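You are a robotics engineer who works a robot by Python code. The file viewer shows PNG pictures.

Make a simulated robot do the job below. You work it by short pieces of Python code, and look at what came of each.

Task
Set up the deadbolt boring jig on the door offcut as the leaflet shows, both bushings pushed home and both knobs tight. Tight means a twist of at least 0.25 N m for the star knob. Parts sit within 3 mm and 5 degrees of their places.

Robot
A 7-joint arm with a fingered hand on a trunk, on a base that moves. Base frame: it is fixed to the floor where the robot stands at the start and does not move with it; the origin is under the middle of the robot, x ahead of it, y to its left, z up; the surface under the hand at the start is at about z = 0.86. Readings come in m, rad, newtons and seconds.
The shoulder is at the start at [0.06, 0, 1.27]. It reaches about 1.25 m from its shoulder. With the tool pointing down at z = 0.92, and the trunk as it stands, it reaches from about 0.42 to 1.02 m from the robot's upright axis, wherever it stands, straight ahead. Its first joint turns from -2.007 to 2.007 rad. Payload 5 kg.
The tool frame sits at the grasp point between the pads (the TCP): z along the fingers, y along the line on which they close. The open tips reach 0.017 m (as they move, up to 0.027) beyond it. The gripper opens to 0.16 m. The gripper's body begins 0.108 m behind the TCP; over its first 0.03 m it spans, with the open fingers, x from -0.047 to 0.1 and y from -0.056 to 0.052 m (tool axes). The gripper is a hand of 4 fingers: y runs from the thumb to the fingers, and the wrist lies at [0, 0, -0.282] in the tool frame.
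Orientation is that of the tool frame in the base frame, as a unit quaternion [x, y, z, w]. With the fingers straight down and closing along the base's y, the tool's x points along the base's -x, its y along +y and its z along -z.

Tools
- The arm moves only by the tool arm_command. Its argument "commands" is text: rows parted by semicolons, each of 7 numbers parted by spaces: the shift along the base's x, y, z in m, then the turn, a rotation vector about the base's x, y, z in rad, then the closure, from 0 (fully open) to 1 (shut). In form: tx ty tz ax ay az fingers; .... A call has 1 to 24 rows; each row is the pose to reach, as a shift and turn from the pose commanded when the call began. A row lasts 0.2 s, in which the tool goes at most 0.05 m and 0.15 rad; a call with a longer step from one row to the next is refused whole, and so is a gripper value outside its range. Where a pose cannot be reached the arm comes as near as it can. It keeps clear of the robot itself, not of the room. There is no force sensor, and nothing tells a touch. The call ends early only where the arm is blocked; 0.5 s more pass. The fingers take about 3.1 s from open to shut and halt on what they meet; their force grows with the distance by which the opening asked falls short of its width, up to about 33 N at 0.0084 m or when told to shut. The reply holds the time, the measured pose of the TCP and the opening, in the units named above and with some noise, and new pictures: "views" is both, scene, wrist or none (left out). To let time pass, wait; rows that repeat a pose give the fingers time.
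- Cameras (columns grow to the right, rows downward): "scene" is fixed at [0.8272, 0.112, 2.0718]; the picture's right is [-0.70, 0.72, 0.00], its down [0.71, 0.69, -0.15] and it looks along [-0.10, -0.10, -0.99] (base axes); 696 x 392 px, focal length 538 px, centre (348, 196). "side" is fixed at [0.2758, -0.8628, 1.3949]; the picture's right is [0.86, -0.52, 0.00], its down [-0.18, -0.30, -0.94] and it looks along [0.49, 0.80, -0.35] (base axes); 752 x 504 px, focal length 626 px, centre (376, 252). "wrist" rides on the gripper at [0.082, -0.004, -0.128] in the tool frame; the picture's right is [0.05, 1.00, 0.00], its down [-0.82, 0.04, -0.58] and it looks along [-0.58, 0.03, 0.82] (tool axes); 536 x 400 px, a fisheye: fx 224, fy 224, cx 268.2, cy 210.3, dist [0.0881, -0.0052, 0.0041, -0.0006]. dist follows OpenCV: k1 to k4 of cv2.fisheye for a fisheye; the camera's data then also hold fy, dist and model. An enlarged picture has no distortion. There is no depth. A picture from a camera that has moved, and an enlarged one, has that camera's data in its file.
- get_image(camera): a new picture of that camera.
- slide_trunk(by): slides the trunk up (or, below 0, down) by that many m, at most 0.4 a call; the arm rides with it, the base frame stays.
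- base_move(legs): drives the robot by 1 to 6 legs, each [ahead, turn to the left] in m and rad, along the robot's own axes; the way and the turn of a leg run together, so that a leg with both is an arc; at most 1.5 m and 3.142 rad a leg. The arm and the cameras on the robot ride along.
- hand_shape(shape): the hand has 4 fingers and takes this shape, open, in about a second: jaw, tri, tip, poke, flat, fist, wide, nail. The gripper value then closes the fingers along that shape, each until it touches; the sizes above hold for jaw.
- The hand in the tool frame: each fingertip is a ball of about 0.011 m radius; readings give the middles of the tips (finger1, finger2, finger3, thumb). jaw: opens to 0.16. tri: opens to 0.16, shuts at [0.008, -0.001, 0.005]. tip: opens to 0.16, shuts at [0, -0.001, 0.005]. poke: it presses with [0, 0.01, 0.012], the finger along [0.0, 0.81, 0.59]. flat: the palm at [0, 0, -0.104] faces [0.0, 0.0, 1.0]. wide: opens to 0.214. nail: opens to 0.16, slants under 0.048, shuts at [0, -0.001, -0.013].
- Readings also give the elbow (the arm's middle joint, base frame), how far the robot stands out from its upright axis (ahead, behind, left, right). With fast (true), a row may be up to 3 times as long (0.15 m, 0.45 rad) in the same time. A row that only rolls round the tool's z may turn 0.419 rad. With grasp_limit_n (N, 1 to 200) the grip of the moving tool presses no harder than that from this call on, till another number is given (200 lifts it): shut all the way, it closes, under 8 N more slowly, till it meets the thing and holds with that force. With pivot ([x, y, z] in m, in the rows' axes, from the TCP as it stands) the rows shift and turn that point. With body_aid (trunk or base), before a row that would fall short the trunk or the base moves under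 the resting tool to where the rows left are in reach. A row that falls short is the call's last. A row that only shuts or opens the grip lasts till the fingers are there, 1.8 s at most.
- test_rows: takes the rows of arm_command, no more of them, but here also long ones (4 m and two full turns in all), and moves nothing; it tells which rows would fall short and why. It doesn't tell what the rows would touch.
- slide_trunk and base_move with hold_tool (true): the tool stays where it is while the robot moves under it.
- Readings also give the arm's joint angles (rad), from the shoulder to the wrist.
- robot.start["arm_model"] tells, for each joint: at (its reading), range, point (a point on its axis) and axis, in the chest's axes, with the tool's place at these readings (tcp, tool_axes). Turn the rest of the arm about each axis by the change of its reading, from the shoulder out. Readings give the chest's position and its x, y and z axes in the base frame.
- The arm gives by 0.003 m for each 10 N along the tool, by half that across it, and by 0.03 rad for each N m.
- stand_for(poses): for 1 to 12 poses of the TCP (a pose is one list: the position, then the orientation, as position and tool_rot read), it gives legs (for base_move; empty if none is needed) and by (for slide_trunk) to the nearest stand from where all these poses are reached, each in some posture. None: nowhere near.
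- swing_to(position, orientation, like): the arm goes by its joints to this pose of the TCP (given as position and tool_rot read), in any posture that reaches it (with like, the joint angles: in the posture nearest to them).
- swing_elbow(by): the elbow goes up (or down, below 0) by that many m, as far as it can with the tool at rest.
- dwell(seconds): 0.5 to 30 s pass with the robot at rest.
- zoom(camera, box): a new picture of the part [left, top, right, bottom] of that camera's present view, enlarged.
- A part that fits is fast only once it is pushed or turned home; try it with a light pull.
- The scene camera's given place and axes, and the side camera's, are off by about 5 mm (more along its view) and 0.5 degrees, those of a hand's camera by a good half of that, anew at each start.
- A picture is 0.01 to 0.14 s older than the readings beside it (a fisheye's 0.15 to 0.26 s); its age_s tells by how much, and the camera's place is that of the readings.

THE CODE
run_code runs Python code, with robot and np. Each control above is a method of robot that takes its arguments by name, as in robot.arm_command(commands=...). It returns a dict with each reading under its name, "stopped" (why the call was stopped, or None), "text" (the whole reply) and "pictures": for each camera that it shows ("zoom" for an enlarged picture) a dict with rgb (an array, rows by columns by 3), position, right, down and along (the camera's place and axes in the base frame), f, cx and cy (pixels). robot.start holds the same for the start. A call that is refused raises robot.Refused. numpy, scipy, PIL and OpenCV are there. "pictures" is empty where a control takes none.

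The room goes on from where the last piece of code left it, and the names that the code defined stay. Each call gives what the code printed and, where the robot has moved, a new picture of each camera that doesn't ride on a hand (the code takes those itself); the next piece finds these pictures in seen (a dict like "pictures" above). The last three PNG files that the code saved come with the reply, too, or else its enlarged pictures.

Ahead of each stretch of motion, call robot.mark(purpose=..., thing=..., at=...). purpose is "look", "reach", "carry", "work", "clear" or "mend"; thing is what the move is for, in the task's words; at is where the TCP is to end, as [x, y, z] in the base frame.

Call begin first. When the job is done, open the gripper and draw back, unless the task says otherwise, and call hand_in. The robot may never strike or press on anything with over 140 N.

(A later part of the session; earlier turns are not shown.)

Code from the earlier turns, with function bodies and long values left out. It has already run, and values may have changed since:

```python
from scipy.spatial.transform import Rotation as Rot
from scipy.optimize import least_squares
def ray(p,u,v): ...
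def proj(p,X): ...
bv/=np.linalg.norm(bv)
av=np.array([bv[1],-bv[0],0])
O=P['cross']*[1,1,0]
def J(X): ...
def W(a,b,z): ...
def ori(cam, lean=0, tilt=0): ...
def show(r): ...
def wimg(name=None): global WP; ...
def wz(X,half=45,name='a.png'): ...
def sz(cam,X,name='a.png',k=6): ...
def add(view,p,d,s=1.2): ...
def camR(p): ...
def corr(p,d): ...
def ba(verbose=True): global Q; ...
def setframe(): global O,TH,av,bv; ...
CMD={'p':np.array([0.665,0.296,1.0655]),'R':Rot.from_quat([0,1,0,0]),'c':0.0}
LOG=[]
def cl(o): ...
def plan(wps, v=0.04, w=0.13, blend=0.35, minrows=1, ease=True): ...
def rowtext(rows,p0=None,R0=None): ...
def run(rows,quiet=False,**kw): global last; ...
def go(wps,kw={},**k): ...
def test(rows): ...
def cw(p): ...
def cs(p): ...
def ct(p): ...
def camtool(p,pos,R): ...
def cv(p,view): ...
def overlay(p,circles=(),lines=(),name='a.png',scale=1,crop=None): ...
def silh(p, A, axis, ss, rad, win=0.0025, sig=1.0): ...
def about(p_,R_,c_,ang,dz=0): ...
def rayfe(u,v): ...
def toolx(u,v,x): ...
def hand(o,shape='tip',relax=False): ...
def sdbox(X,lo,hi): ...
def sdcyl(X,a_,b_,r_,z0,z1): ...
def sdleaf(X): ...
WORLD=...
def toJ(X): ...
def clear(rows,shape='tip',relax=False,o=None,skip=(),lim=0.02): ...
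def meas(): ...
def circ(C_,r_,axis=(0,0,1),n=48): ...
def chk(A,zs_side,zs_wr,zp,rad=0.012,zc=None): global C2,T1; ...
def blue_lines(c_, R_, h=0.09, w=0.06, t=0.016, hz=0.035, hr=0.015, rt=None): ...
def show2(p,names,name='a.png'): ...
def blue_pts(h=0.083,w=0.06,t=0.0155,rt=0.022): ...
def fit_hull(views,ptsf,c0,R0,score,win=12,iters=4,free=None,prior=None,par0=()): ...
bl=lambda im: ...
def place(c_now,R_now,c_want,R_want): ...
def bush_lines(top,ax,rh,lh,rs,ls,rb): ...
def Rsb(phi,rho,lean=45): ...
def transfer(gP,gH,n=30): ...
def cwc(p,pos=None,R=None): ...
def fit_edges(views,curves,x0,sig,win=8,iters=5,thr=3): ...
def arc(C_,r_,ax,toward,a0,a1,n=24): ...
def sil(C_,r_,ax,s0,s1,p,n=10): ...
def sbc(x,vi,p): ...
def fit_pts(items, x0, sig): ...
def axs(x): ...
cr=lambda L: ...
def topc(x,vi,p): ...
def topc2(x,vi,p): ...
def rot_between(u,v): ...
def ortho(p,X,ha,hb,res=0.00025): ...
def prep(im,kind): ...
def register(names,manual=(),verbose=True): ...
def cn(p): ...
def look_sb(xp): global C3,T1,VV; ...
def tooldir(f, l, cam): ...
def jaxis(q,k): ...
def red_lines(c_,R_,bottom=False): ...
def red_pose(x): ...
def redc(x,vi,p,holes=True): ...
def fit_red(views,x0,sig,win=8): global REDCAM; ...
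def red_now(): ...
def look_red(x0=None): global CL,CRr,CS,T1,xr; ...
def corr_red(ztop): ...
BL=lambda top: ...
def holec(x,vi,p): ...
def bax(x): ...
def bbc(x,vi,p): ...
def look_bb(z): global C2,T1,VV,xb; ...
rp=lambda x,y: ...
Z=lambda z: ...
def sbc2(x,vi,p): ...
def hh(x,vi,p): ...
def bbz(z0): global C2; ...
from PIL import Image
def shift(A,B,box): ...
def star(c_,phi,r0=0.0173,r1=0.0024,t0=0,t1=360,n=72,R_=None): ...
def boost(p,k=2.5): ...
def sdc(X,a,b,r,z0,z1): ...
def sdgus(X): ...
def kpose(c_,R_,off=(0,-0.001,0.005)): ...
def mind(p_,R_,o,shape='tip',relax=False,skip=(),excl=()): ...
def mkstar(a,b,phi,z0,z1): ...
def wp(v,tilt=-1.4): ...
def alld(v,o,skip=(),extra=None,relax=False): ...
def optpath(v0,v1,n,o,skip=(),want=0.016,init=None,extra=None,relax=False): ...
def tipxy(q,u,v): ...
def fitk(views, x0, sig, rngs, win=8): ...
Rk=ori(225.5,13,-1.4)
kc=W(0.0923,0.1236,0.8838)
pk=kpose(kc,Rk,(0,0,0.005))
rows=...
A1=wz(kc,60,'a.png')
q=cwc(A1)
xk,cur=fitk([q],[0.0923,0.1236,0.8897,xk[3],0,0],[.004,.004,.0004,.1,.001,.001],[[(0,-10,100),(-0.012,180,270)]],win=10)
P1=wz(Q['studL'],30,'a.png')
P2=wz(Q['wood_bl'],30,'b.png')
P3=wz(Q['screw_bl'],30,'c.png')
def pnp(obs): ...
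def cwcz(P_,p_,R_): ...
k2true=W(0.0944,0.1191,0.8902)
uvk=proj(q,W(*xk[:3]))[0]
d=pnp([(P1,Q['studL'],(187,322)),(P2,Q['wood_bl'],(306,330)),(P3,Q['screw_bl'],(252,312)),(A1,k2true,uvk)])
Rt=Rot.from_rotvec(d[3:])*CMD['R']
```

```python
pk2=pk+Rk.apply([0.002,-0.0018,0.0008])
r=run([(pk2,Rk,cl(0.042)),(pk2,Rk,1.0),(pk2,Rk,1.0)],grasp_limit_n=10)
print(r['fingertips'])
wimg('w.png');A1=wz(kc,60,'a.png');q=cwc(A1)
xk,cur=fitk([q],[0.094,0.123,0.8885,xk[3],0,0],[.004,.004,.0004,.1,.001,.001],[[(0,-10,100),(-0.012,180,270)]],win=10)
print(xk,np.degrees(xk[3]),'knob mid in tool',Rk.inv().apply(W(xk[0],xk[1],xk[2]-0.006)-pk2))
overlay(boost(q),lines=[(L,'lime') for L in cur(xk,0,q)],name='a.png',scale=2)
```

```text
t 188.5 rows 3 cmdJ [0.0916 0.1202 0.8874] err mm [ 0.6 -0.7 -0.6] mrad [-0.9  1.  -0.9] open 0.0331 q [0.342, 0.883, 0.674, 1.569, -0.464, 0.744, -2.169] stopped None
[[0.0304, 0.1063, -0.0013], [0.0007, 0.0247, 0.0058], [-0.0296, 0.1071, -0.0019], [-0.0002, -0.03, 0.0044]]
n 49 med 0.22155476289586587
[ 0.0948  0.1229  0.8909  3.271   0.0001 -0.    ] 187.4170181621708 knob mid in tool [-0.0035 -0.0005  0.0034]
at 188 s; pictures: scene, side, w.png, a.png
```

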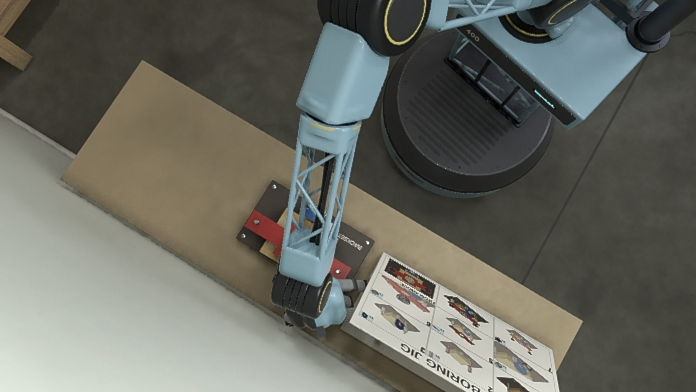

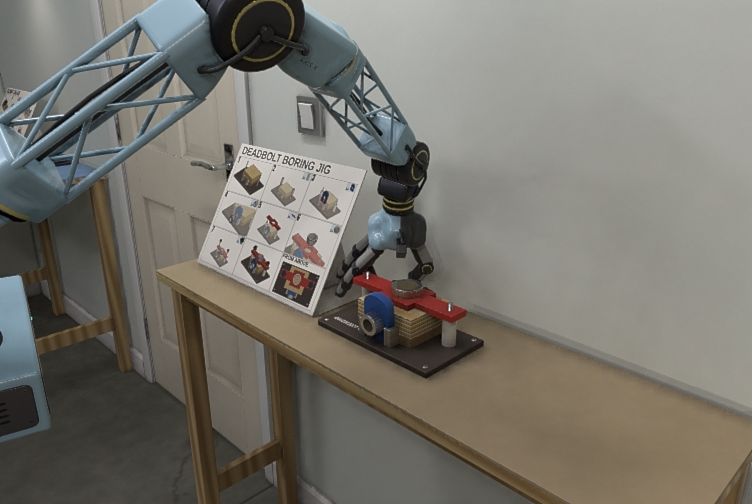

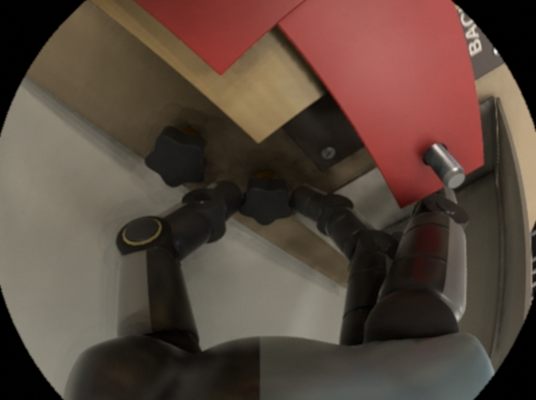

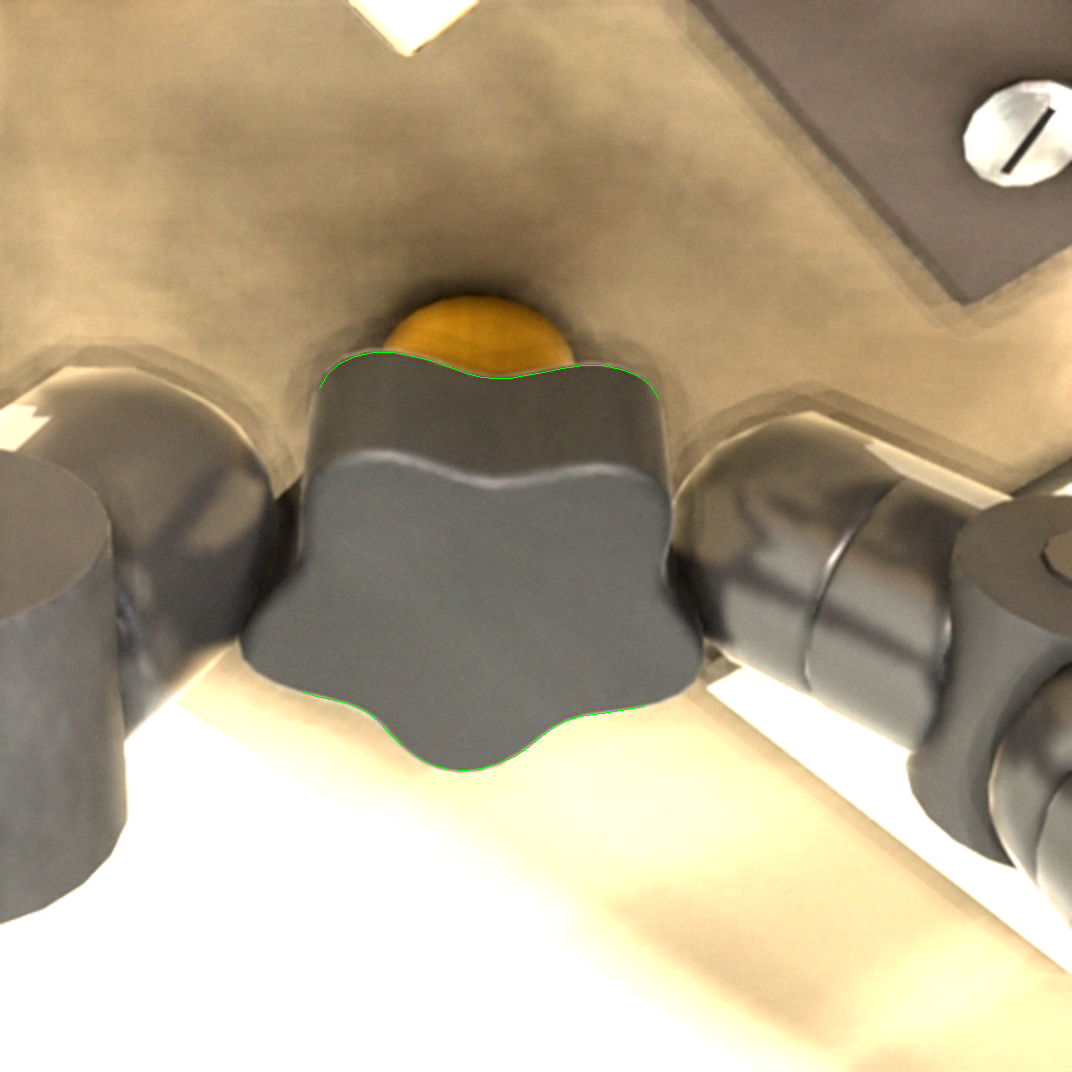

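```python
for i,(p_,R_,r) in enumerate(LOG):
    ft=np.array(r['fingertips'])
    if ft[0,1]-ft[1,1]>0.015: print(i,r['t'],'open',r['opening'],'idle',ft[0,1:],ft[2,1:],'f2',ft[1,1:],'th',ft[3,1:])
```

```text
0 7.7 open 0.0438 idle [ 0.1242 -0.0136] [ 0.1235 -0.0139] f2 [0.0277 0.0055] th [-0.0356  0.0025]
1 9.5 open 0.0445 idle [ 0.1251 -0.0154] [ 0.1254 -0.0154] f2 [0.032  0.0057] th [-0.0352  0.0037]
2 12.6 open 0.0192 idle [ 0.1141 -0.0075] [ 0.1146 -0.0077] f2 [0.0161 0.0057] th [-0.0241  0.0039]
3 15.3 open 0.0189 idle [0.0948 0.0045] [0.0957 0.0043] f2 [0.0169 0.0062] th [-0.0241  0.0039]
4 16.3 open 0.0189 idle [0.0948 0.0045] [0.0957 0.0043] f2 [0.0169 0.0062] th [-0.0241  0.0039]
5 17.7 open 0.0188 idle [0.0948 0.0045] [0.0957 0.0043] f2 [0.0169 0.0062] th [-0.0241  0.0039]
6 19.6 open 0.0188 idle [0.0948 0.0045] [0.0954 0.0049] f2 [0.0169 0.0062] th [-0.0228  0.0041]
7 22.1 open 0.037 idle [ 0.1231 -0.0155] [ 0.1226 -0.0128] f2 [0.0279 0.0067] th [-0.0311  0.0039]
8 25.1 open 0.0413 idle [ 0.1231 -0.0155] [ 0.1226 -0.0128] f2 [0.0306 0.0061] th [-0.0331  0.0041]
9 28.1 open 0.0195 idle [ 0.1097 -0.0029] [ 0.1088 -0.0018] f2 [0.0179 0.0053] th [-0.022   0.0042]
10 31.6 open 0.0195 idle [0.0948 0.0041] [0.1001 0.0027] f2 [0.0179 0.0053] th [-0.022   0.0042]
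11 32.4 open 0.0195 idle [0.0948 0.0041] [0.1001 0.0027] f2 [0.0179 0.0053] th [-0.022   0.0042]
12 33.7 open 0.0195 idle [0.0948 0.0041] [0.1001 0.0027] f2 [0.0179 0.0053] th [-0.022   0.0042]
13 35.5 open 0.0199 idle [0.0948 0.0041] [0.1001 0.0027] f2 [0.0179 0.0053] th [-0.022  0.002]
14 37.9 open 0.037 idle [ 0.1253 -0.0154] [ 0.1245 -0.0144] f2 [0.0285 0.0059] th [-0.0315  0.0043]
15 40.7 open 0.037 idle [ 0.1253 -0.0154] [ 0.1245 -0.0144] f2 [0.0285 0.0059] th [-0.0315  0.0043]
16 43.2 open 0.0141 idle [ 0.1197 -0.0113] [ 0.1216 -0.0121] f2 [0.0142 0.0056] th [-0.0194  0.003 ]
17 46.3 open 0.0135 idle [0.0937 0.0038] [0.0939 0.0056] f2 [0.0142 0.0056] th [-0.019   0.0029]
18 47.7 open 0.0135 idle [0.0937 0.0038] [0.0939 0.0056] f2 [0.0142 0.0056] th [-0.019   0.0029]
19 49.3 open 0.0135 idle [0.0937 0.0038] [0.0939 0.0056] f2 [0.0142 0.0056] th [-0.019   0.0029]
20 51.6 open 0.0315 idle [ 0.1225 -0.0115] [ 0.1247 -0.0152] f2 [0.0246 0.0064] th [-0.0287  0.0041]
21 55.2 open 0.0557 idle [ 0.116  -0.0072] [ 0.1247 -0.0152] f2 [0.0377 0.0058] th [-0.0397  0.0039]
22 58.3 open 0.0328 idle [ 0.1115 -0.0041] [ 0.1117 -0.0034] f2 [0.0252 0.0059] th [-0.0282  0.0034]
23 60.3 open 0.0327 idle [0.0961 0.0043] [0.0938 0.0045] f2 [0.0252 0.0059] th [-0.0282  0.0034]
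24 65.9 open 0.0322 idle [0.0961 0.0043] [0.0938 0.0045] f2 [0.0252 0.0059] th [-0.0282  0.0034]
25 67.2 open 0.0322 idle [0.0961 0.0043] [0.0938 0.0045] f2 [0.0252 0.0059] th [-0.0282  0.0034]
26 68.6 open 0.0322 idle [0.0961 0.0043] [0.0938 0.0045] f2 [0.0252 0.0059] th [-0.0282  0.0034]
27 69.8 open 0.0319 idle [0.0961 0.0043] [0.0938 0.0045] f2 [0.0252 0.0059] th [-0.0282  0.0034]
28 73.3 open 0.0074 idle [ 0.1175 -0.0085] [ 0.1163 -0.0074] f2 [0.0065 0.0032] th [-0.0126  0.0022]
29 75.4 open 0.007 idle [ 0.1237 -0.0151] [ 0.1251 -0.0146] f2 [0.0143 0.0061] th [-0.0143  0.004 ]
30 82.7 open 0.0361 idle [ 0.1105 -0.0049] [ 0.1101 -0.0034] f2 [0.0225 0.006 ] th [-0.0353  0.0034]
31 86.6 open 0.0316 idle [ 0.1097 -0.0026] [ 0.1096 -0.0037] f2 [0.0211 0.0056] th [-0.0318  0.0041]
32 87.8 open 0.0288 idle [ 0.1056 -0.0019] [ 0.106  -0.0009] f2 [0.0199 0.0063] th [-0.0309  0.004 ]
33 91.0 open 0.0476 idle [ 0.1263 -0.0154] [ 0.1219 -0.0126] f2 [0.0342 0.0063] th [-0.0367  0.0037]
39 113.2 open 0.0878 idle [ 0.1093 -0.0014] [ 0.1141 -0.0057] f2 [0.0533 0.0063] th [-0.0587  0.0037]
40 114.8 open 0.0875 idle [ 0.1093 -0.0014] [0.0982 0.0038] f2 [0.0533 0.0063] th [-0.0587  0.0037]
41 116.6 open 0.0875 idle [ 0.1093 -0.0014] [0.0982 0.0038] f2 [0.0533 0.0063] th [-0.0587  0.0037]
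42 121.9 open 0.0874 idle [ 0.1093 -0.0014] [0.0982 0.0038] f2 [0.0533 0.0063] th [-0.0587  0.0037]
43 123.2 open 0.0874 idle [ 0.1093 -0.0014] [0.0982 0.0038] f2 [0.0533 0.0063] th [-0.0587  0.0037]
44 124.5 open 0.0874 idle [ 0.1093 -0.0014] [0.0982 0.0038] f2 [0.0533 0.0063] th [-0.0587  0.0037]
45 125.8 open 0.0873 idle [ 0.1093 -0.0014] [0.0982 0.0038] f2 [0.0533 0.0063] th [-0.0587  0.0037]
46 128.3 open 0.103 idle [ 0.1249 -0.015 ] [ 0.1216 -0.0129] f2 [0.062  0.0062] th [-0.0649  0.004 ]
47 131.3 open 0.074 idle [ 0.1194 -0.0099] [ 0.1245 -0.0151] f2 [0.047 0.006] th [-0.0494  0.0043]
48 135.3 open 0.0496 idle [0.1004 0.002 ] [0.0997 0.002 ] f2 [0.032  0.0054] th [-0.0396  0.0041]
49 138.9 open 0.0498 idle [0.0938 0.0044] [0.0997 0.002 ] f2 [0.032  0.0054] th [-0.0396  0.0041]
50 140.2 open 0.0497 idle [0.0938 0.0044] [0.0997 0.002 ] f2 [0.032  0.0054] th [-0.0396  0.0041]
51 141.5 open 0.0498 idle [0.0938 0.0044] [0.0997 0.002 ] f2 [0.032  0.0054] th [-0.0392  0.0024]
52 142.6 open 0.0497 idle [0.0938 0.0044] [0.0997 0.002 ] f2 [0.032  0.0054] th [-0.0384  0.0035]
53 143.9 open 0.0497 idle [0.0938 0.0044] [0.0997 0.002 ] f2 [0.032  0.0054] th [-0.0384  0.0035]
54 148.8 open 0.0193 idle [ 0.1242 -0.0147] [ 0.1236 -0.014 ] f2 [0.0192 0.0062] th [-0.0216  0.0041]
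55 150.9 open 0.0224 idle [ 0.1244 -0.015 ] [ 0.1236 -0.014 ] f2 [0.0184 0.005 ] th [-0.0181  0.0017]
56 155.9 open 0.0495 idle [0.0938 0.0038] [0.1024 0.0026] f2 [0.0345 0.0063] th [-0.0386  0.0036]
57 159.5 open 0.0489 idle [0.0946 0.0037] [0.0965 0.0038] f2 [0.0345 0.0068] th [-0.0368  0.0044]
58 160.0 open 0.0489 idle [0.0946 0.0037] [0.0965 0.0038] f2 [0.0345 0.0068] th [-0.0368  0.0044]
59 160.5 open 0.0489 idle [0.0946 0.0037] [0.0965 0.0038] f2 [0.0345 0.0068] th [-0.0368  0.0044]
60 161.2 open 0.0489 idle [0.0946 0.0037] [0.0965 0.0038] f2 [0.0345 0.0068] th [-0.0368  0.0044]
61 162.3 open 0.0491 idle [0.0946 0.0037] [0.0965 0.0038] f2 [0.0345 0.0068] th [-0.0366  0.0021]
62 163.4 open 0.049 idle [0.0946 0.0037] [0.0965 0.0038] f2 [0.0345 0.0068] th [-0.0366  0.0021]
63 164.1 open 0.049 idle [0.0946 0.0037] [0.0965 0.0038] f2 [0.0345 0.0068] th [-0.0366  0.0021]
64 170.4 open 0.0282 idle [ 0.1239 -0.0147] [ 0.1213 -0.0131] f2 [0.0207 0.005 ] th [-0.0238  0.0033]
65 172.7 open 0.0266 idle [ 0.1239 -0.0147] [ 0.1238 -0.0142] f2 [0.0184 0.0045] th [-0.0219  0.002 ]
66 174.0 open 0.0248 idle [ 0.1239 -0.0147] [ 0.1238 -0.0142] f2 [0.0213 0.0049] th [-0.0227  0.0024]
67 176.7 open 0.0652 idle [ 0.1239 -0.0147] [ 0.1238 -0.0142] f2 [0.0428 0.0057] th [-0.0445  0.0041]
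68 178.2 open 0.0509 idle [ 0.1177 -0.0081] [ 0.1141 -0.0071] f2 [0.0368 0.0065] th [-0.0383  0.0041]
69 179.7 open 0.0504 idle [ 0.1141 -0.0058] [ 0.1107 -0.0044] f2 [0.0355 0.006 ] th [-0.0383  0.0041]
70 182.3 open 0.0613 idle [ 0.1255 -0.0149] [ 0.1219 -0.0127] f2 [0.0413 0.0066] th [-0.042   0.0038]
71 185.6 open 0.0469 idle [ 0.1255 -0.0149] [ 0.124  -0.0152] f2 [0.0336 0.0074] th [-0.0378  0.0037]
72 186.7 open 0.0469 idle [ 0.1255 -0.0149] [ 0.124  -0.0152] f2 [0.0336 0.0074] th [-0.0378  0.0037]
73 188.5 open 0.0331 idle [ 0.1063 -0.0013] [ 0.1071 -0.0019] f2 [0.0247 0.0058] th [-0.03    0.0044]
at 188 s; pictures: none, as the robot has not moved
```

```python
EX=np.array([[0,0,-0.015,0.011],[0.006,0,0,0.014],[-0.006,0,0,0.014],[0,0.006,0,0.014],[0,-0.006,0,0.014]])
del WORLD['knob2']
v0=[0.0944,0.1191,0.897,225.5,13];v1=[0.0,-0.1,0.988,135,13]
V=optpath(v0,v1,3,0.034,skip=('table',),init=[[0.1,0.105,0.925,208,13],[0.095,0.05,0.965,185,13],[0.05,-0.04,0.995,155,13]],extra=EX,relax=True,want=0.017)
print(V)
off=pk2-wp([0.0944,0.1191,0.8842,225.5,13])[0];print(off)
wps=[(wp(v0)[0]+off,Rk,1.0)]+[(wp(v)[0]+off*s_,wp(v)[1],1.0) for v,s_ in zip(list(V)+[v1],(1,0.6,0.2,0))]
rows=plan(wps,v=0.035,w=0.115);print(len(rows));clear(rows,relax=True,o=0.034,lim=0.02);clear(rows,relax=False,o=0.034,lim=0.02);test(rows)
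K=np.array([J(p_+R_.apply([0,0,0.005])) for p_,R_,c_ in rows])
print({k:round(min((f_(k_+EX[:,:3])-EX[:,3]).min() for k_ in K[1:])*1000) for k,f_ in WORLD.items()})
```

```text
[[  0.0823   0.0802   0.9607 206.1949  13.1556]
 [  0.0601   0.0254   0.9856 183.4628  13.1506]
 [  0.0322  -0.0357   0.9925 159.4456  13.0853]]
[-0.0016  0.001  -0.0017]
16
wall 18 (thumb,row 0); leaflet 17 (f1,row 4); table 8 (f1tip,row 0); base 13 (f2tip,row 0); studL 16 (f1,row 0); knob1 6 (thumbtip,row 0); redA 5 (f1,row 0); lfoot 5 (f1tip,row 0)
wall 18 (thumb,row 0); leaflet -10 (f1,row 4); table 10 (thumbtip,row 0); base 13 (f2tip,row 0); studL 18 (f1,row 0); knob1 6 (thumbtip,row 0); redA 13 (f1,row 0); gusset 9 (f3tip,row 0); lfoot 19 (f2tip,row 0)
every row is in reach
fingertips at the last pose, as now bent (base frame): [[0.914, 0.002, 0.99], [0.898, -0.084, 0.988], [0.964, -0.029, 1.004], [0.869, -0.131, 0.988]]
{'wall': 51, 'leaflet': 109, 'table': 33, 'base': 36, 'wood': 25, 'guideR': 96, 'guideL': 118, 'studR': 12, 'studL': 58, 'knob1': 28, 'spR': 38, 'spL': 54, 'blue': 73, 'smallB': 104, 'redA': 25, 'redM': 26, 'gusset': 118, 'lfoot': 58, 'bigB': 16}
at 188 s; pictures: scene, side
```

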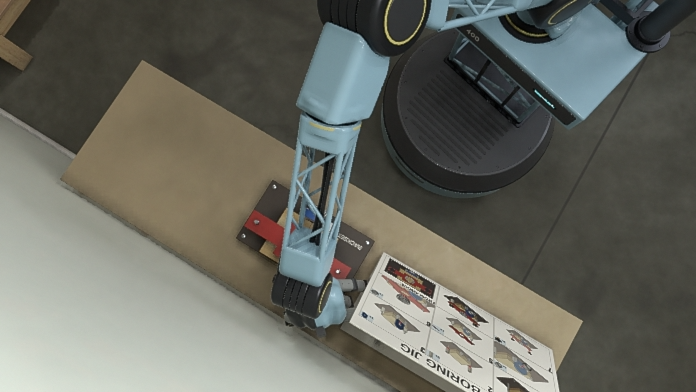

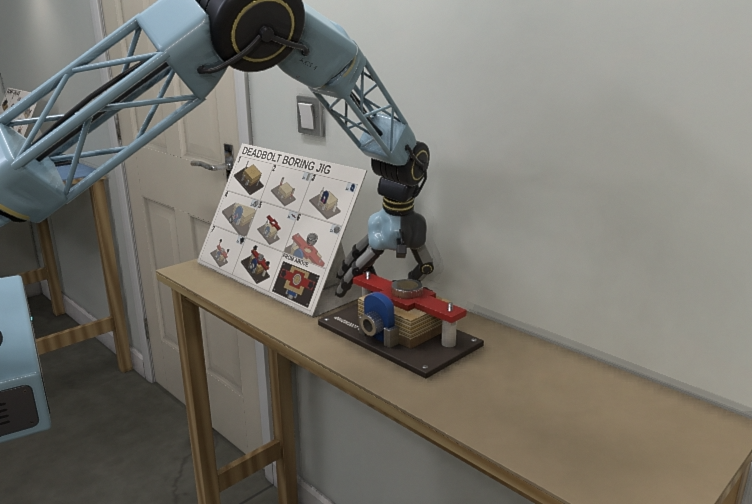

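```python
_alld=alld
def alld(v,o,skip=(),extra=None,relax=False):
    if relax=='both': return np.minimum(_alld(v,o,skip,extra,True),_alld(v,o,skip,extra,False))
    return _alld(v,o,skip,extra,relax)
V=optpath(v0,v1,4,0.034,skip=('table',),init=[[0.1,0.105,0.915,212,13],[0.1,0.075,0.945,197,13],[0.08,0.03,0.98,180,13],[0.04,-0.04,0.995,155,13]],extra=EX,relax='both',want=0.016)
print(V)
wps=[(wp(v0)[0]+off,Rk,1.0)]+[(wp(v)[0]+off*s_,wp(v)[1],1.0) for v,s_ in zip(list(V)+[v1],(1,0.8,0.5,0.2,0))]
rows=plan(wps,v=0.035,w=0.115);print(len(rows));clear(rows,relax=True,o=0.034,lim=0.02);clear(rows,relax=False,o=0.034,lim=0.02)
K=np.array([J(p_+R_.apply([0,0,0.005])) for p_,R_,c_ in rows])
print({k:round(min((f_(k_+EX[:,:3])-EX[:,3]).min() for k_ in K[1:])*1000) for k,f_ in WORLD.items()})
```

```text
[[  0.1137   0.0858   0.9441 208.8497  16.3465]
 [  0.0992   0.0444   0.9683 190.8758  16.6375]
 [  0.0715  -0.0007   0.9826 172.3976  15.7645]
 [  0.0379  -0.0483   0.9903 153.7303  14.455 ]]
16
wall 17 (thumb,row 2); table 8 (f1tip,row 0); base 13 (f2tip,row 0); studL 16 (f1,row 0); knob1 6 (thumbtip,row 0); redA 5 (f1,row 0); lfoot 5 (f1tip,row 0)
wall 17 (thumb,row 2); leaflet 12 (f1,row 1); table 10 (thumbtip,row 0); base 13 (f2tip,row 0); studL 18 (f1,row 0); knob1 6 (thumbtip,row 0); redA 13 (f1,row 0); gusset 9 (f3tip,row 0); lfoot 19 (f2tip,row 0)
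{'wall': 30, 'leaflet': 127, 'table': 29, 'base': 45, 'wood': 35, 'guideR': 99, 'guideL': 128, 'studR': 12, 'studL': 77, 'knob1': 22, 'spR': 38, 'spL': 69, 'blue': 77, 'smallB': 107, 'redA': 25, 'redM': 26, 'gusset': 118, 'lfoot': 56, 'bigB': 25}
at 188 s; pictures: none, as the robot has not moved
```

```python
robot.mark(purpose='carry',thing='star knob',at=list(rows[-1][0]))
r=run(rows+[rows[-1]])
print(r['fingertips'])
SR=Q['studR'].copy();SL=Q['studL'].copy()
wimg('w.png');T1=wz(SR+[0,0,0.018],60,'a.png');C2=sz('side',SR+[0,0,0.022],'c.png',6)
```

```text
t 192.1 rows 17 cmdJ [-0.0002 -0.0986  0.9929] err mm [-0.7 -2.4 -1.3] mrad [-2.5 -0.8  5.1] open 0.0334 q [0.236, 0.538, 0.159, 1.737, -0.257, 0.67, -0.948] stopped None
[[0.0296, 0.0948, 0.0039], [0.0007, 0.0247, 0.0058], [-0.0301, 0.0936, 0.0041], [-0.0002, -0.029, 0.004]]
at 192 s; pictures: scene, side, w.png, a.png, c.png
```

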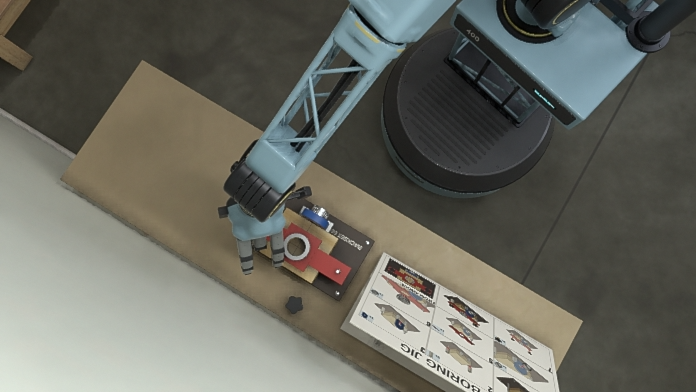

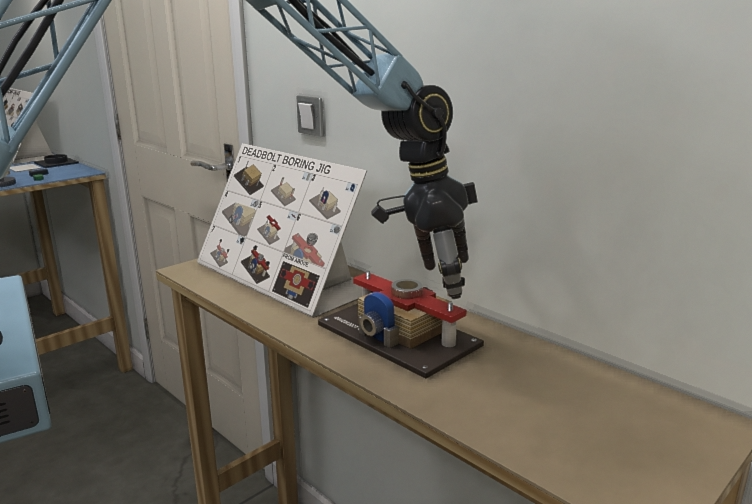

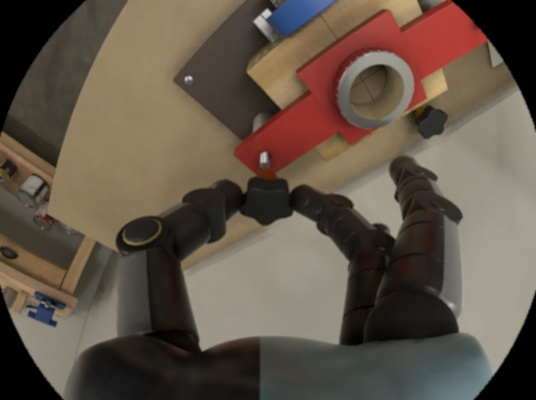

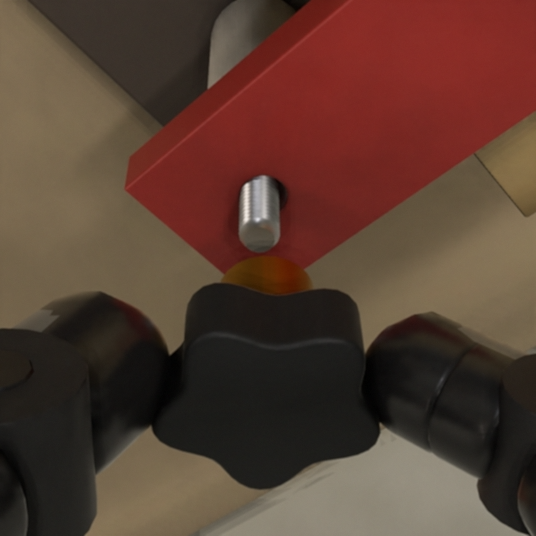

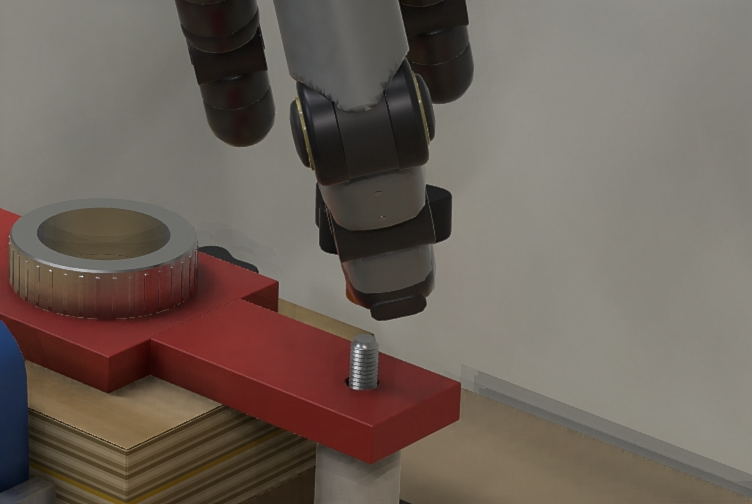

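```python
Image.fromarray(boost(C2,1.8)['rgb']).crop((290,160,480,400)).resize((950,1200),Image.LANCZOS).save('b.png')
register(['screw_fr','cross','text','screw_fl','screw_br'],manual=[('studR',SR,T1,(259.5,238))])
def knobpts(x):
    R_=Rot.from_rotvec(av*x[4]+bv*x[5]);return W(*x[:3]),R_,R_.apply([0,0,-1.])
def kcur(x,vi,p,camdeg):
    c_,R_,ax=knobpts(x);tw=p['position']-c_
    S=lambda dz,t0,t1:star(c_+ax*dz,x[3],0.01745,0.0024,camdeg+t0,camdeg+t1,max(6,int((t1-t0)/4)),R_)
    if vi==0: return [S(0,115,245),S(0.012,-45,45),arc(c_+ax*0.0302,0.0087,ax,tw,-55,55,14)]
    return []
ph=np.radians(187.4-90.5)
VV=[boost(cn(T1),2)]
xk=fit_edges(VV,lambda x,vi,p:kcur(x,vi,p,135),np.array([0.002,-0.102,0.994,ph,0,0]),[.004,.004,.003,.1,.03,.03],win=12);print(xk,np.degrees(xk[3:]))
overlay(VV[0],lines=[(L,'lime') for L in kcur(xk,0,VV[0],135)]+[(circ(SR,0.003),'cyan')],name='a.png',scale=2)
c_,R_,ax=knobpts(xk)
overlay(boost(cs(C2),1.8),lines=[(star(c_,xk[3],0.01745,0.0024,R_=R_),'lime'),(star(c_+ax*0.012,xk[3],0.01745,0.0024,R_=R_),'lime'),(circ(c_+ax*0.0302,0.009,ax),'yellow'),(circ(SR,0.003),'cyan')],name='c.png',scale=5,crop=(290,160,480,400))
```

```text
cross no match 0.4
screw_br no match 0.35
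reg [ 1.3673 -1.2375  0.5479 -0.023   1.1779 -2.0016] {'studR': 0.06, 'screw_fr': 0.05}
n 68 med 0.21213656635488826
[ 0.0034 -0.101   0.9937  1.6995 -0.0082  0.0096] [97.3734 -0.472   0.5508]
at 192 s; pictures: b.png, a.png, c.png
```

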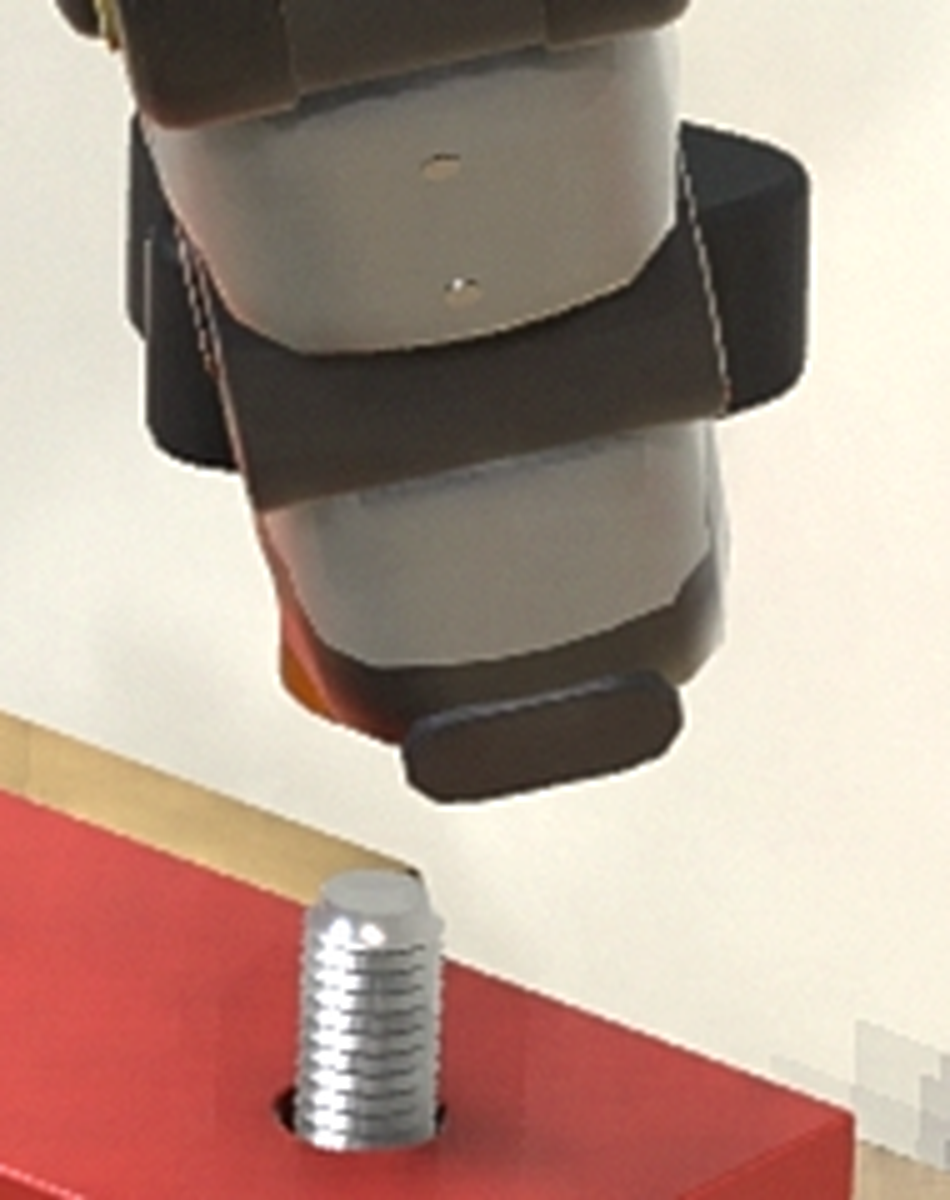

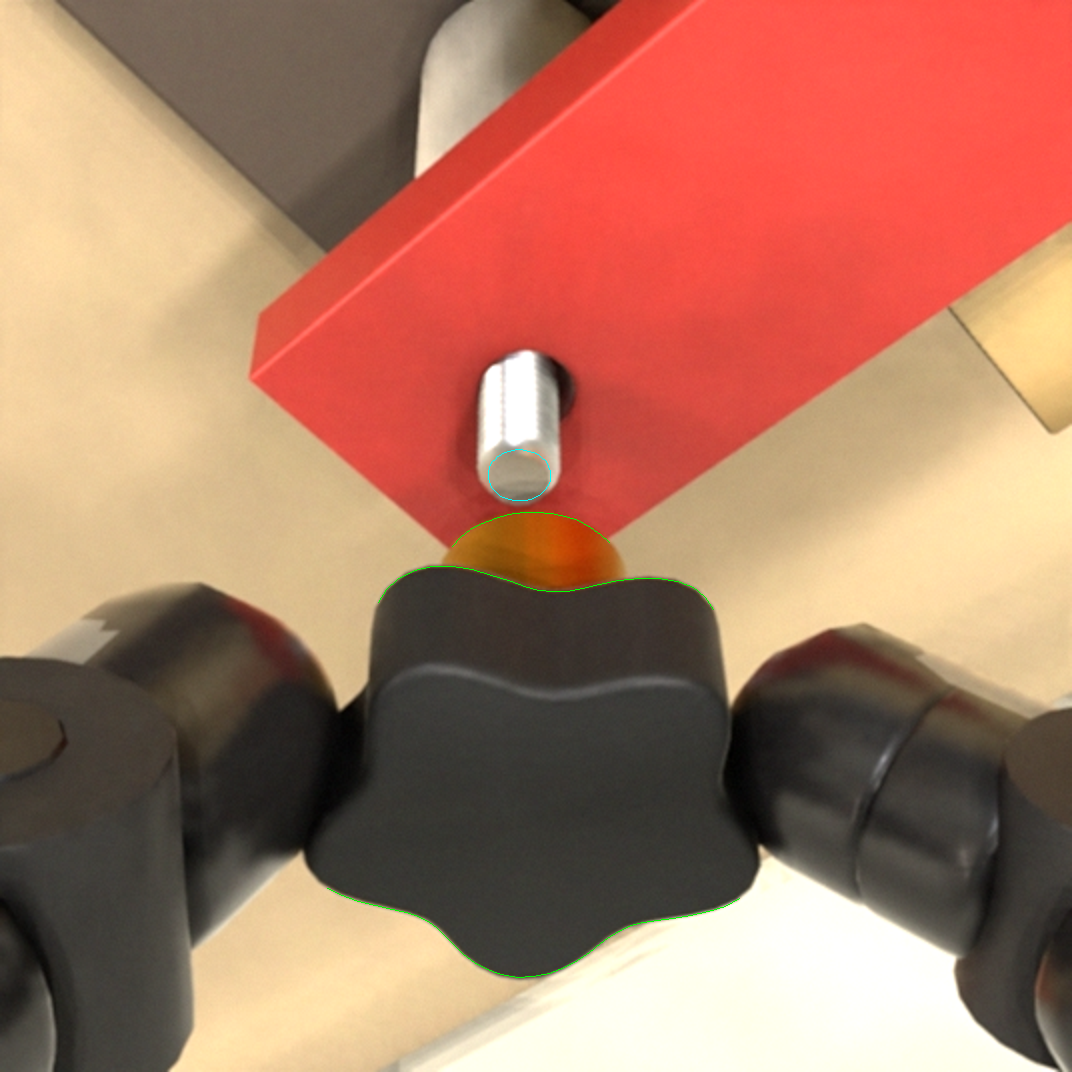

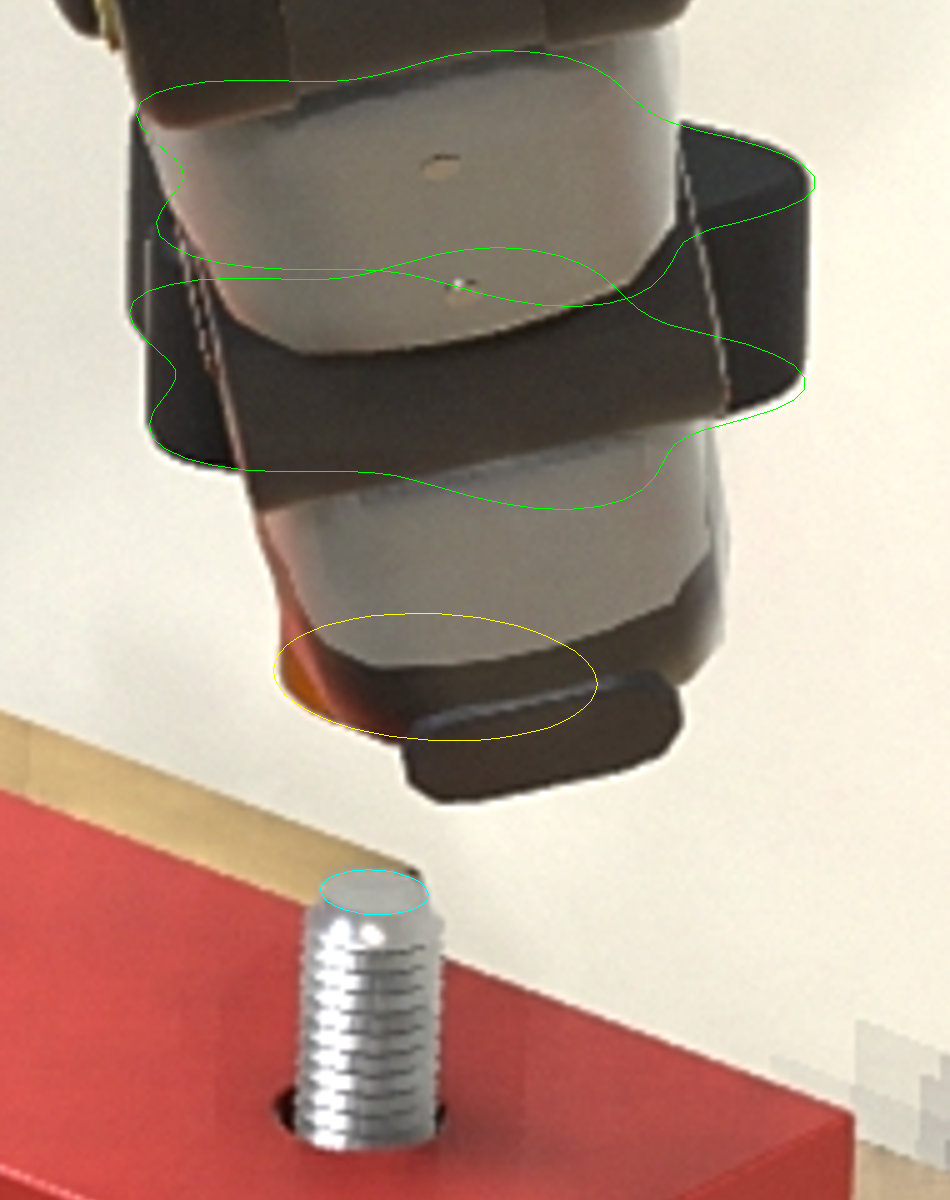

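```python
c_,R_,ax=knobpts(xk);stem=c_+ax*0.0302;print(J(stem),J(SR))
tgt=SR+[0,0,0.0015];dp=tgt-stem;print(dp)
p1=CMD['p']+dp;R1k=CMD['R']
robot.mark(purpose='carry',thing='star knob',at=list(p1))
p0=CMD['p'].copy()
r=run([(p0+dp*[0.7,0.7,0.35],R1k,1.0),(p0+dp*[1,1,0.75],R1k,1.0),(p1,R1k,1.0),(p1,R1k,1.0),(p1,R1k,1.0)])
def lookk(x0,camdeg,S_,studpx=None,names=('screw_fr','text','screw_fl','screw_br','screw_bl')):
    global T1,C2,xk,VV
    wimg();T1=wz(W(*x0[:3])-[0,0,0.012],60,'a.png');C2=sz('side',S_+[0,0,0.02],'c.png',6)
    register(list(names))
    VV=[boost(cn(T1),2)]
    xk=fit_edges(VV,lambda x,vi,p:kcur(x,vi,p,camdeg),np.array(x0),[.003,.003,.002,.1,.03,.03],win=10);c_,R_,ax=knobpts(xk)
    print('top',xk[:3],'phi/tilts',np.degrees(xk[3:]),'stem-stud',(J(c_+ax*0.0302)-J(S_))*1000)
    overlay(VV[0],lines=[(L,'lime') for L in kcur(xk,0,VV[0],camdeg)]+[(circ(S_-[0,0,0.0137],0.004),'cyan')]+[(L,'cyan') for L in sil(S_,0.004,np.array([0,0,-1.]),0.001,0.0137,VV[0],2)],name='a.png',scale=2)
    u,v=proj(cs(C2),S_)[0]
    overlay(boost(cs(C2),1.8),lines=[(star(c_,xk[3],0.01745,0.0024,R_=R_),'lime'),(star(c_+ax*0.012,xk[3],0.01745,0.0024,R_=R_),'lime'),(circ(c_+ax*0.0302,0.009,ax),'yellow'),(circ(S_,0.003),'cyan')],name='c.png',scale=5,crop=(int(u-100),int(v-150),int(u+100),int(v+70)))
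x0=xk.copy();x0[:3]=J(c_+dp);lookk(x0,135,SR)
```

```text
[ 0.0031 -0.1013  0.9635] [-0.     -0.1001  0.9509]
[-0.0033  0.0005 -0.0111]
t 193.2 rows 5 cmdJ [-0.0033 -0.0974  0.9818] err mm [ 0.   0.3 -2. ] mrad [-0.7  4.9  3.1] open 0.0334 q [0.234, 0.545, 0.157, 1.751, -0.258, 0.656, -0.944] stopped None
screw_br no match 0.54
screw_bl no match 0.3
reg [ 0.9153  0.7975  0.8543 -0.9678  0.9023  0.1718] {'screw_fr': 0.01}
n 68 med 0.23729580601641173
top [-0.0008 -0.1004  0.9839] phi/tilts [97.2446 -0.1288  0.8856] stem-stud [-1.2959 -0.411   2.7743]
at 193 s; pictures: scene, side, a.png, c.png
```

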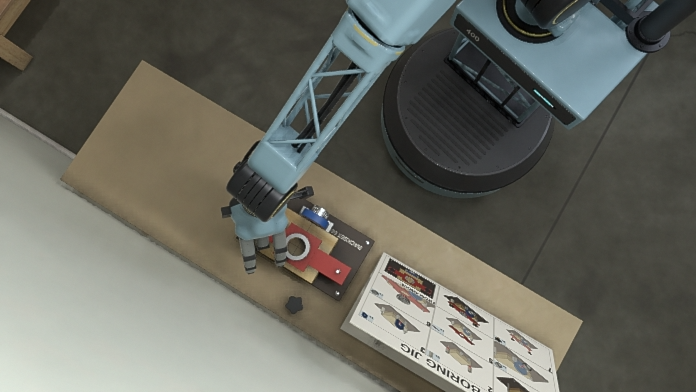

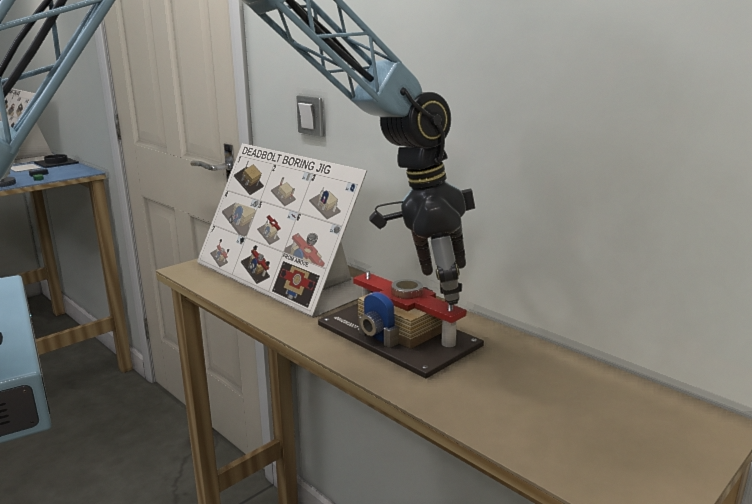

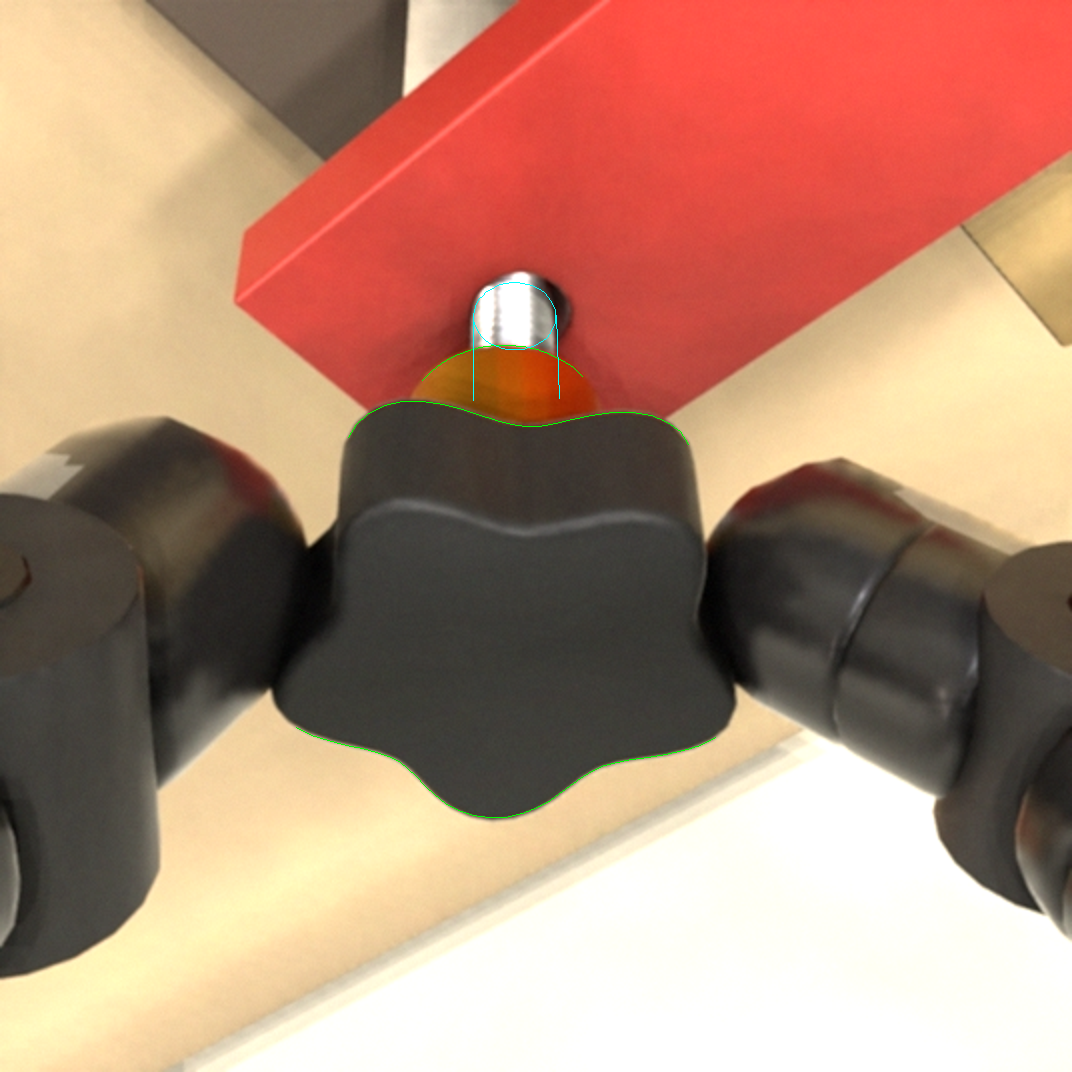

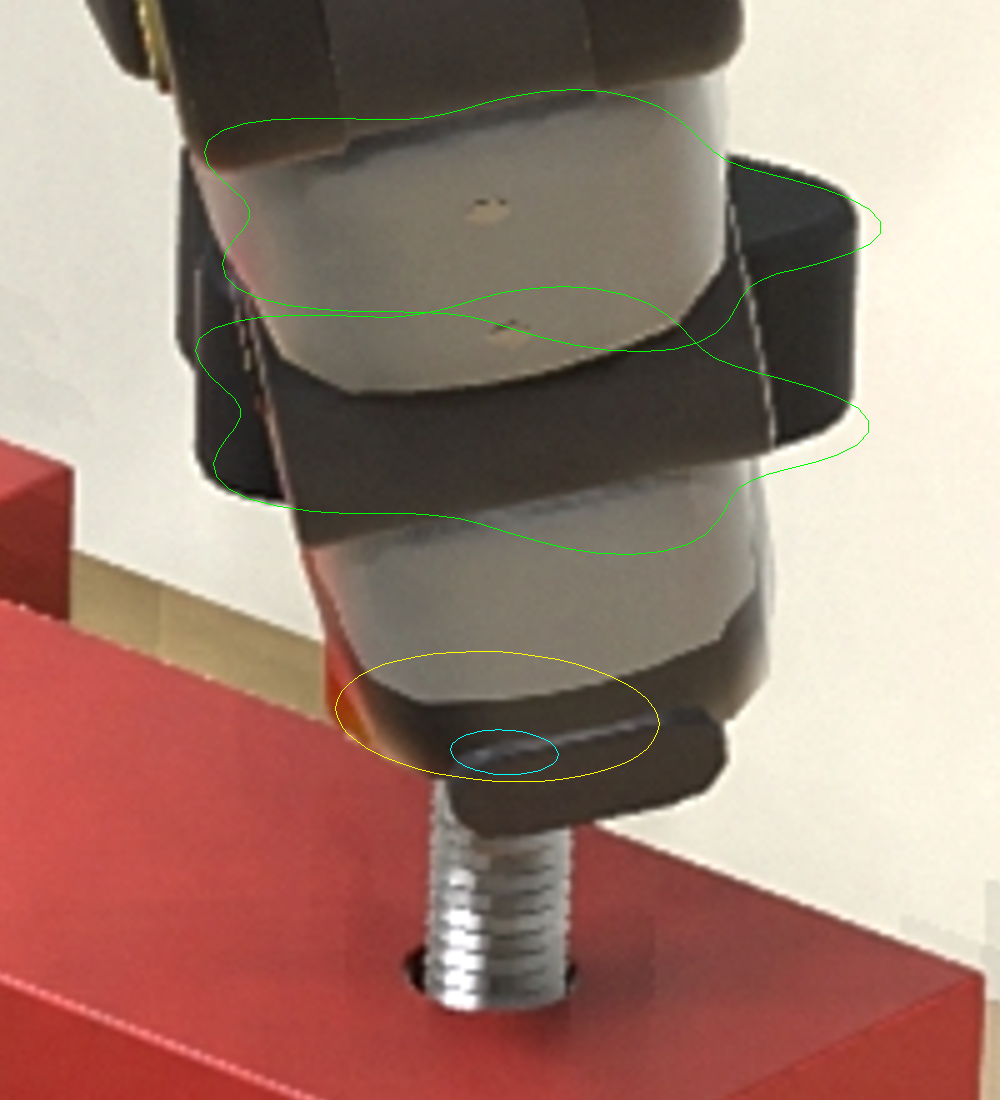

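```python
T1a,C2a=T1,C2
p0=CMD['p'].copy();d=av*0.0013-bv*0.0001
p2=p0+d+[0,0,-0.006]
robot.mark(purpose='carry',thing='star knob',at=list(p2))
r=run([(p0+d+[0,0,-0.001],R1k,1.0),(p0+d+[0,0,-0.0025],R1k,1.0),(p0+d+[0,0,-0.0042],R1k,1.0),(p2,R1k,1.0),(p2,R1k,1.0),(p2,R1k,1.0)])
x0=xk.copy();x0[:3]=[0,-0.1,0.979];lookk(x0,135,SR,names=('screw_fr',))
print(r['fingertips'])
u,v=proj(cs(C2),SR)[0];print(u,v)
print('side shift of head',shift(C2a,C2,(int(u+48),int(v-125),int(u+80),int(v-50))),shift(C2a,C2,(int(u-72),int(v-125),int(u-50),int(v-45))))
```

```text
t 194.5 rows 6 cmdJ [-0.002  -0.0975  0.9758] err mm [ 0.2  0.9 -0.5] mrad [-0.1  6.8  3.1] open 0.033 q [0.23, 0.555, 0.155, 1.745, -0.262, 0.651, -0.939] stopped None
reg [-0.5322  0.1267 -0.138  -0.0314 -0.4294 -0.275 ] {'screw_fr': 0.01}
n 68 med 0.23620337245387385
top [ 0.0011 -0.0998  0.9784] phi/tilts [97.2225  0.2604  1.5953] stem-stud [ 0.2872  0.3724 -2.6412]
[[0.0296, 0.0948, 0.0039], [0.0007, 0.0247, 0.0058], [-0.0301, 0.0936, 0.0041], [-0.0002, -0.029, 0.004]]
364.8990533975108 332.44956057515543
side shift of head (0.999, array([ 3.47, 17.63])) (0.983, array([ 3.85, 16.08]))
at 195 s; pictures: scene, side, a.png, c.png
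```

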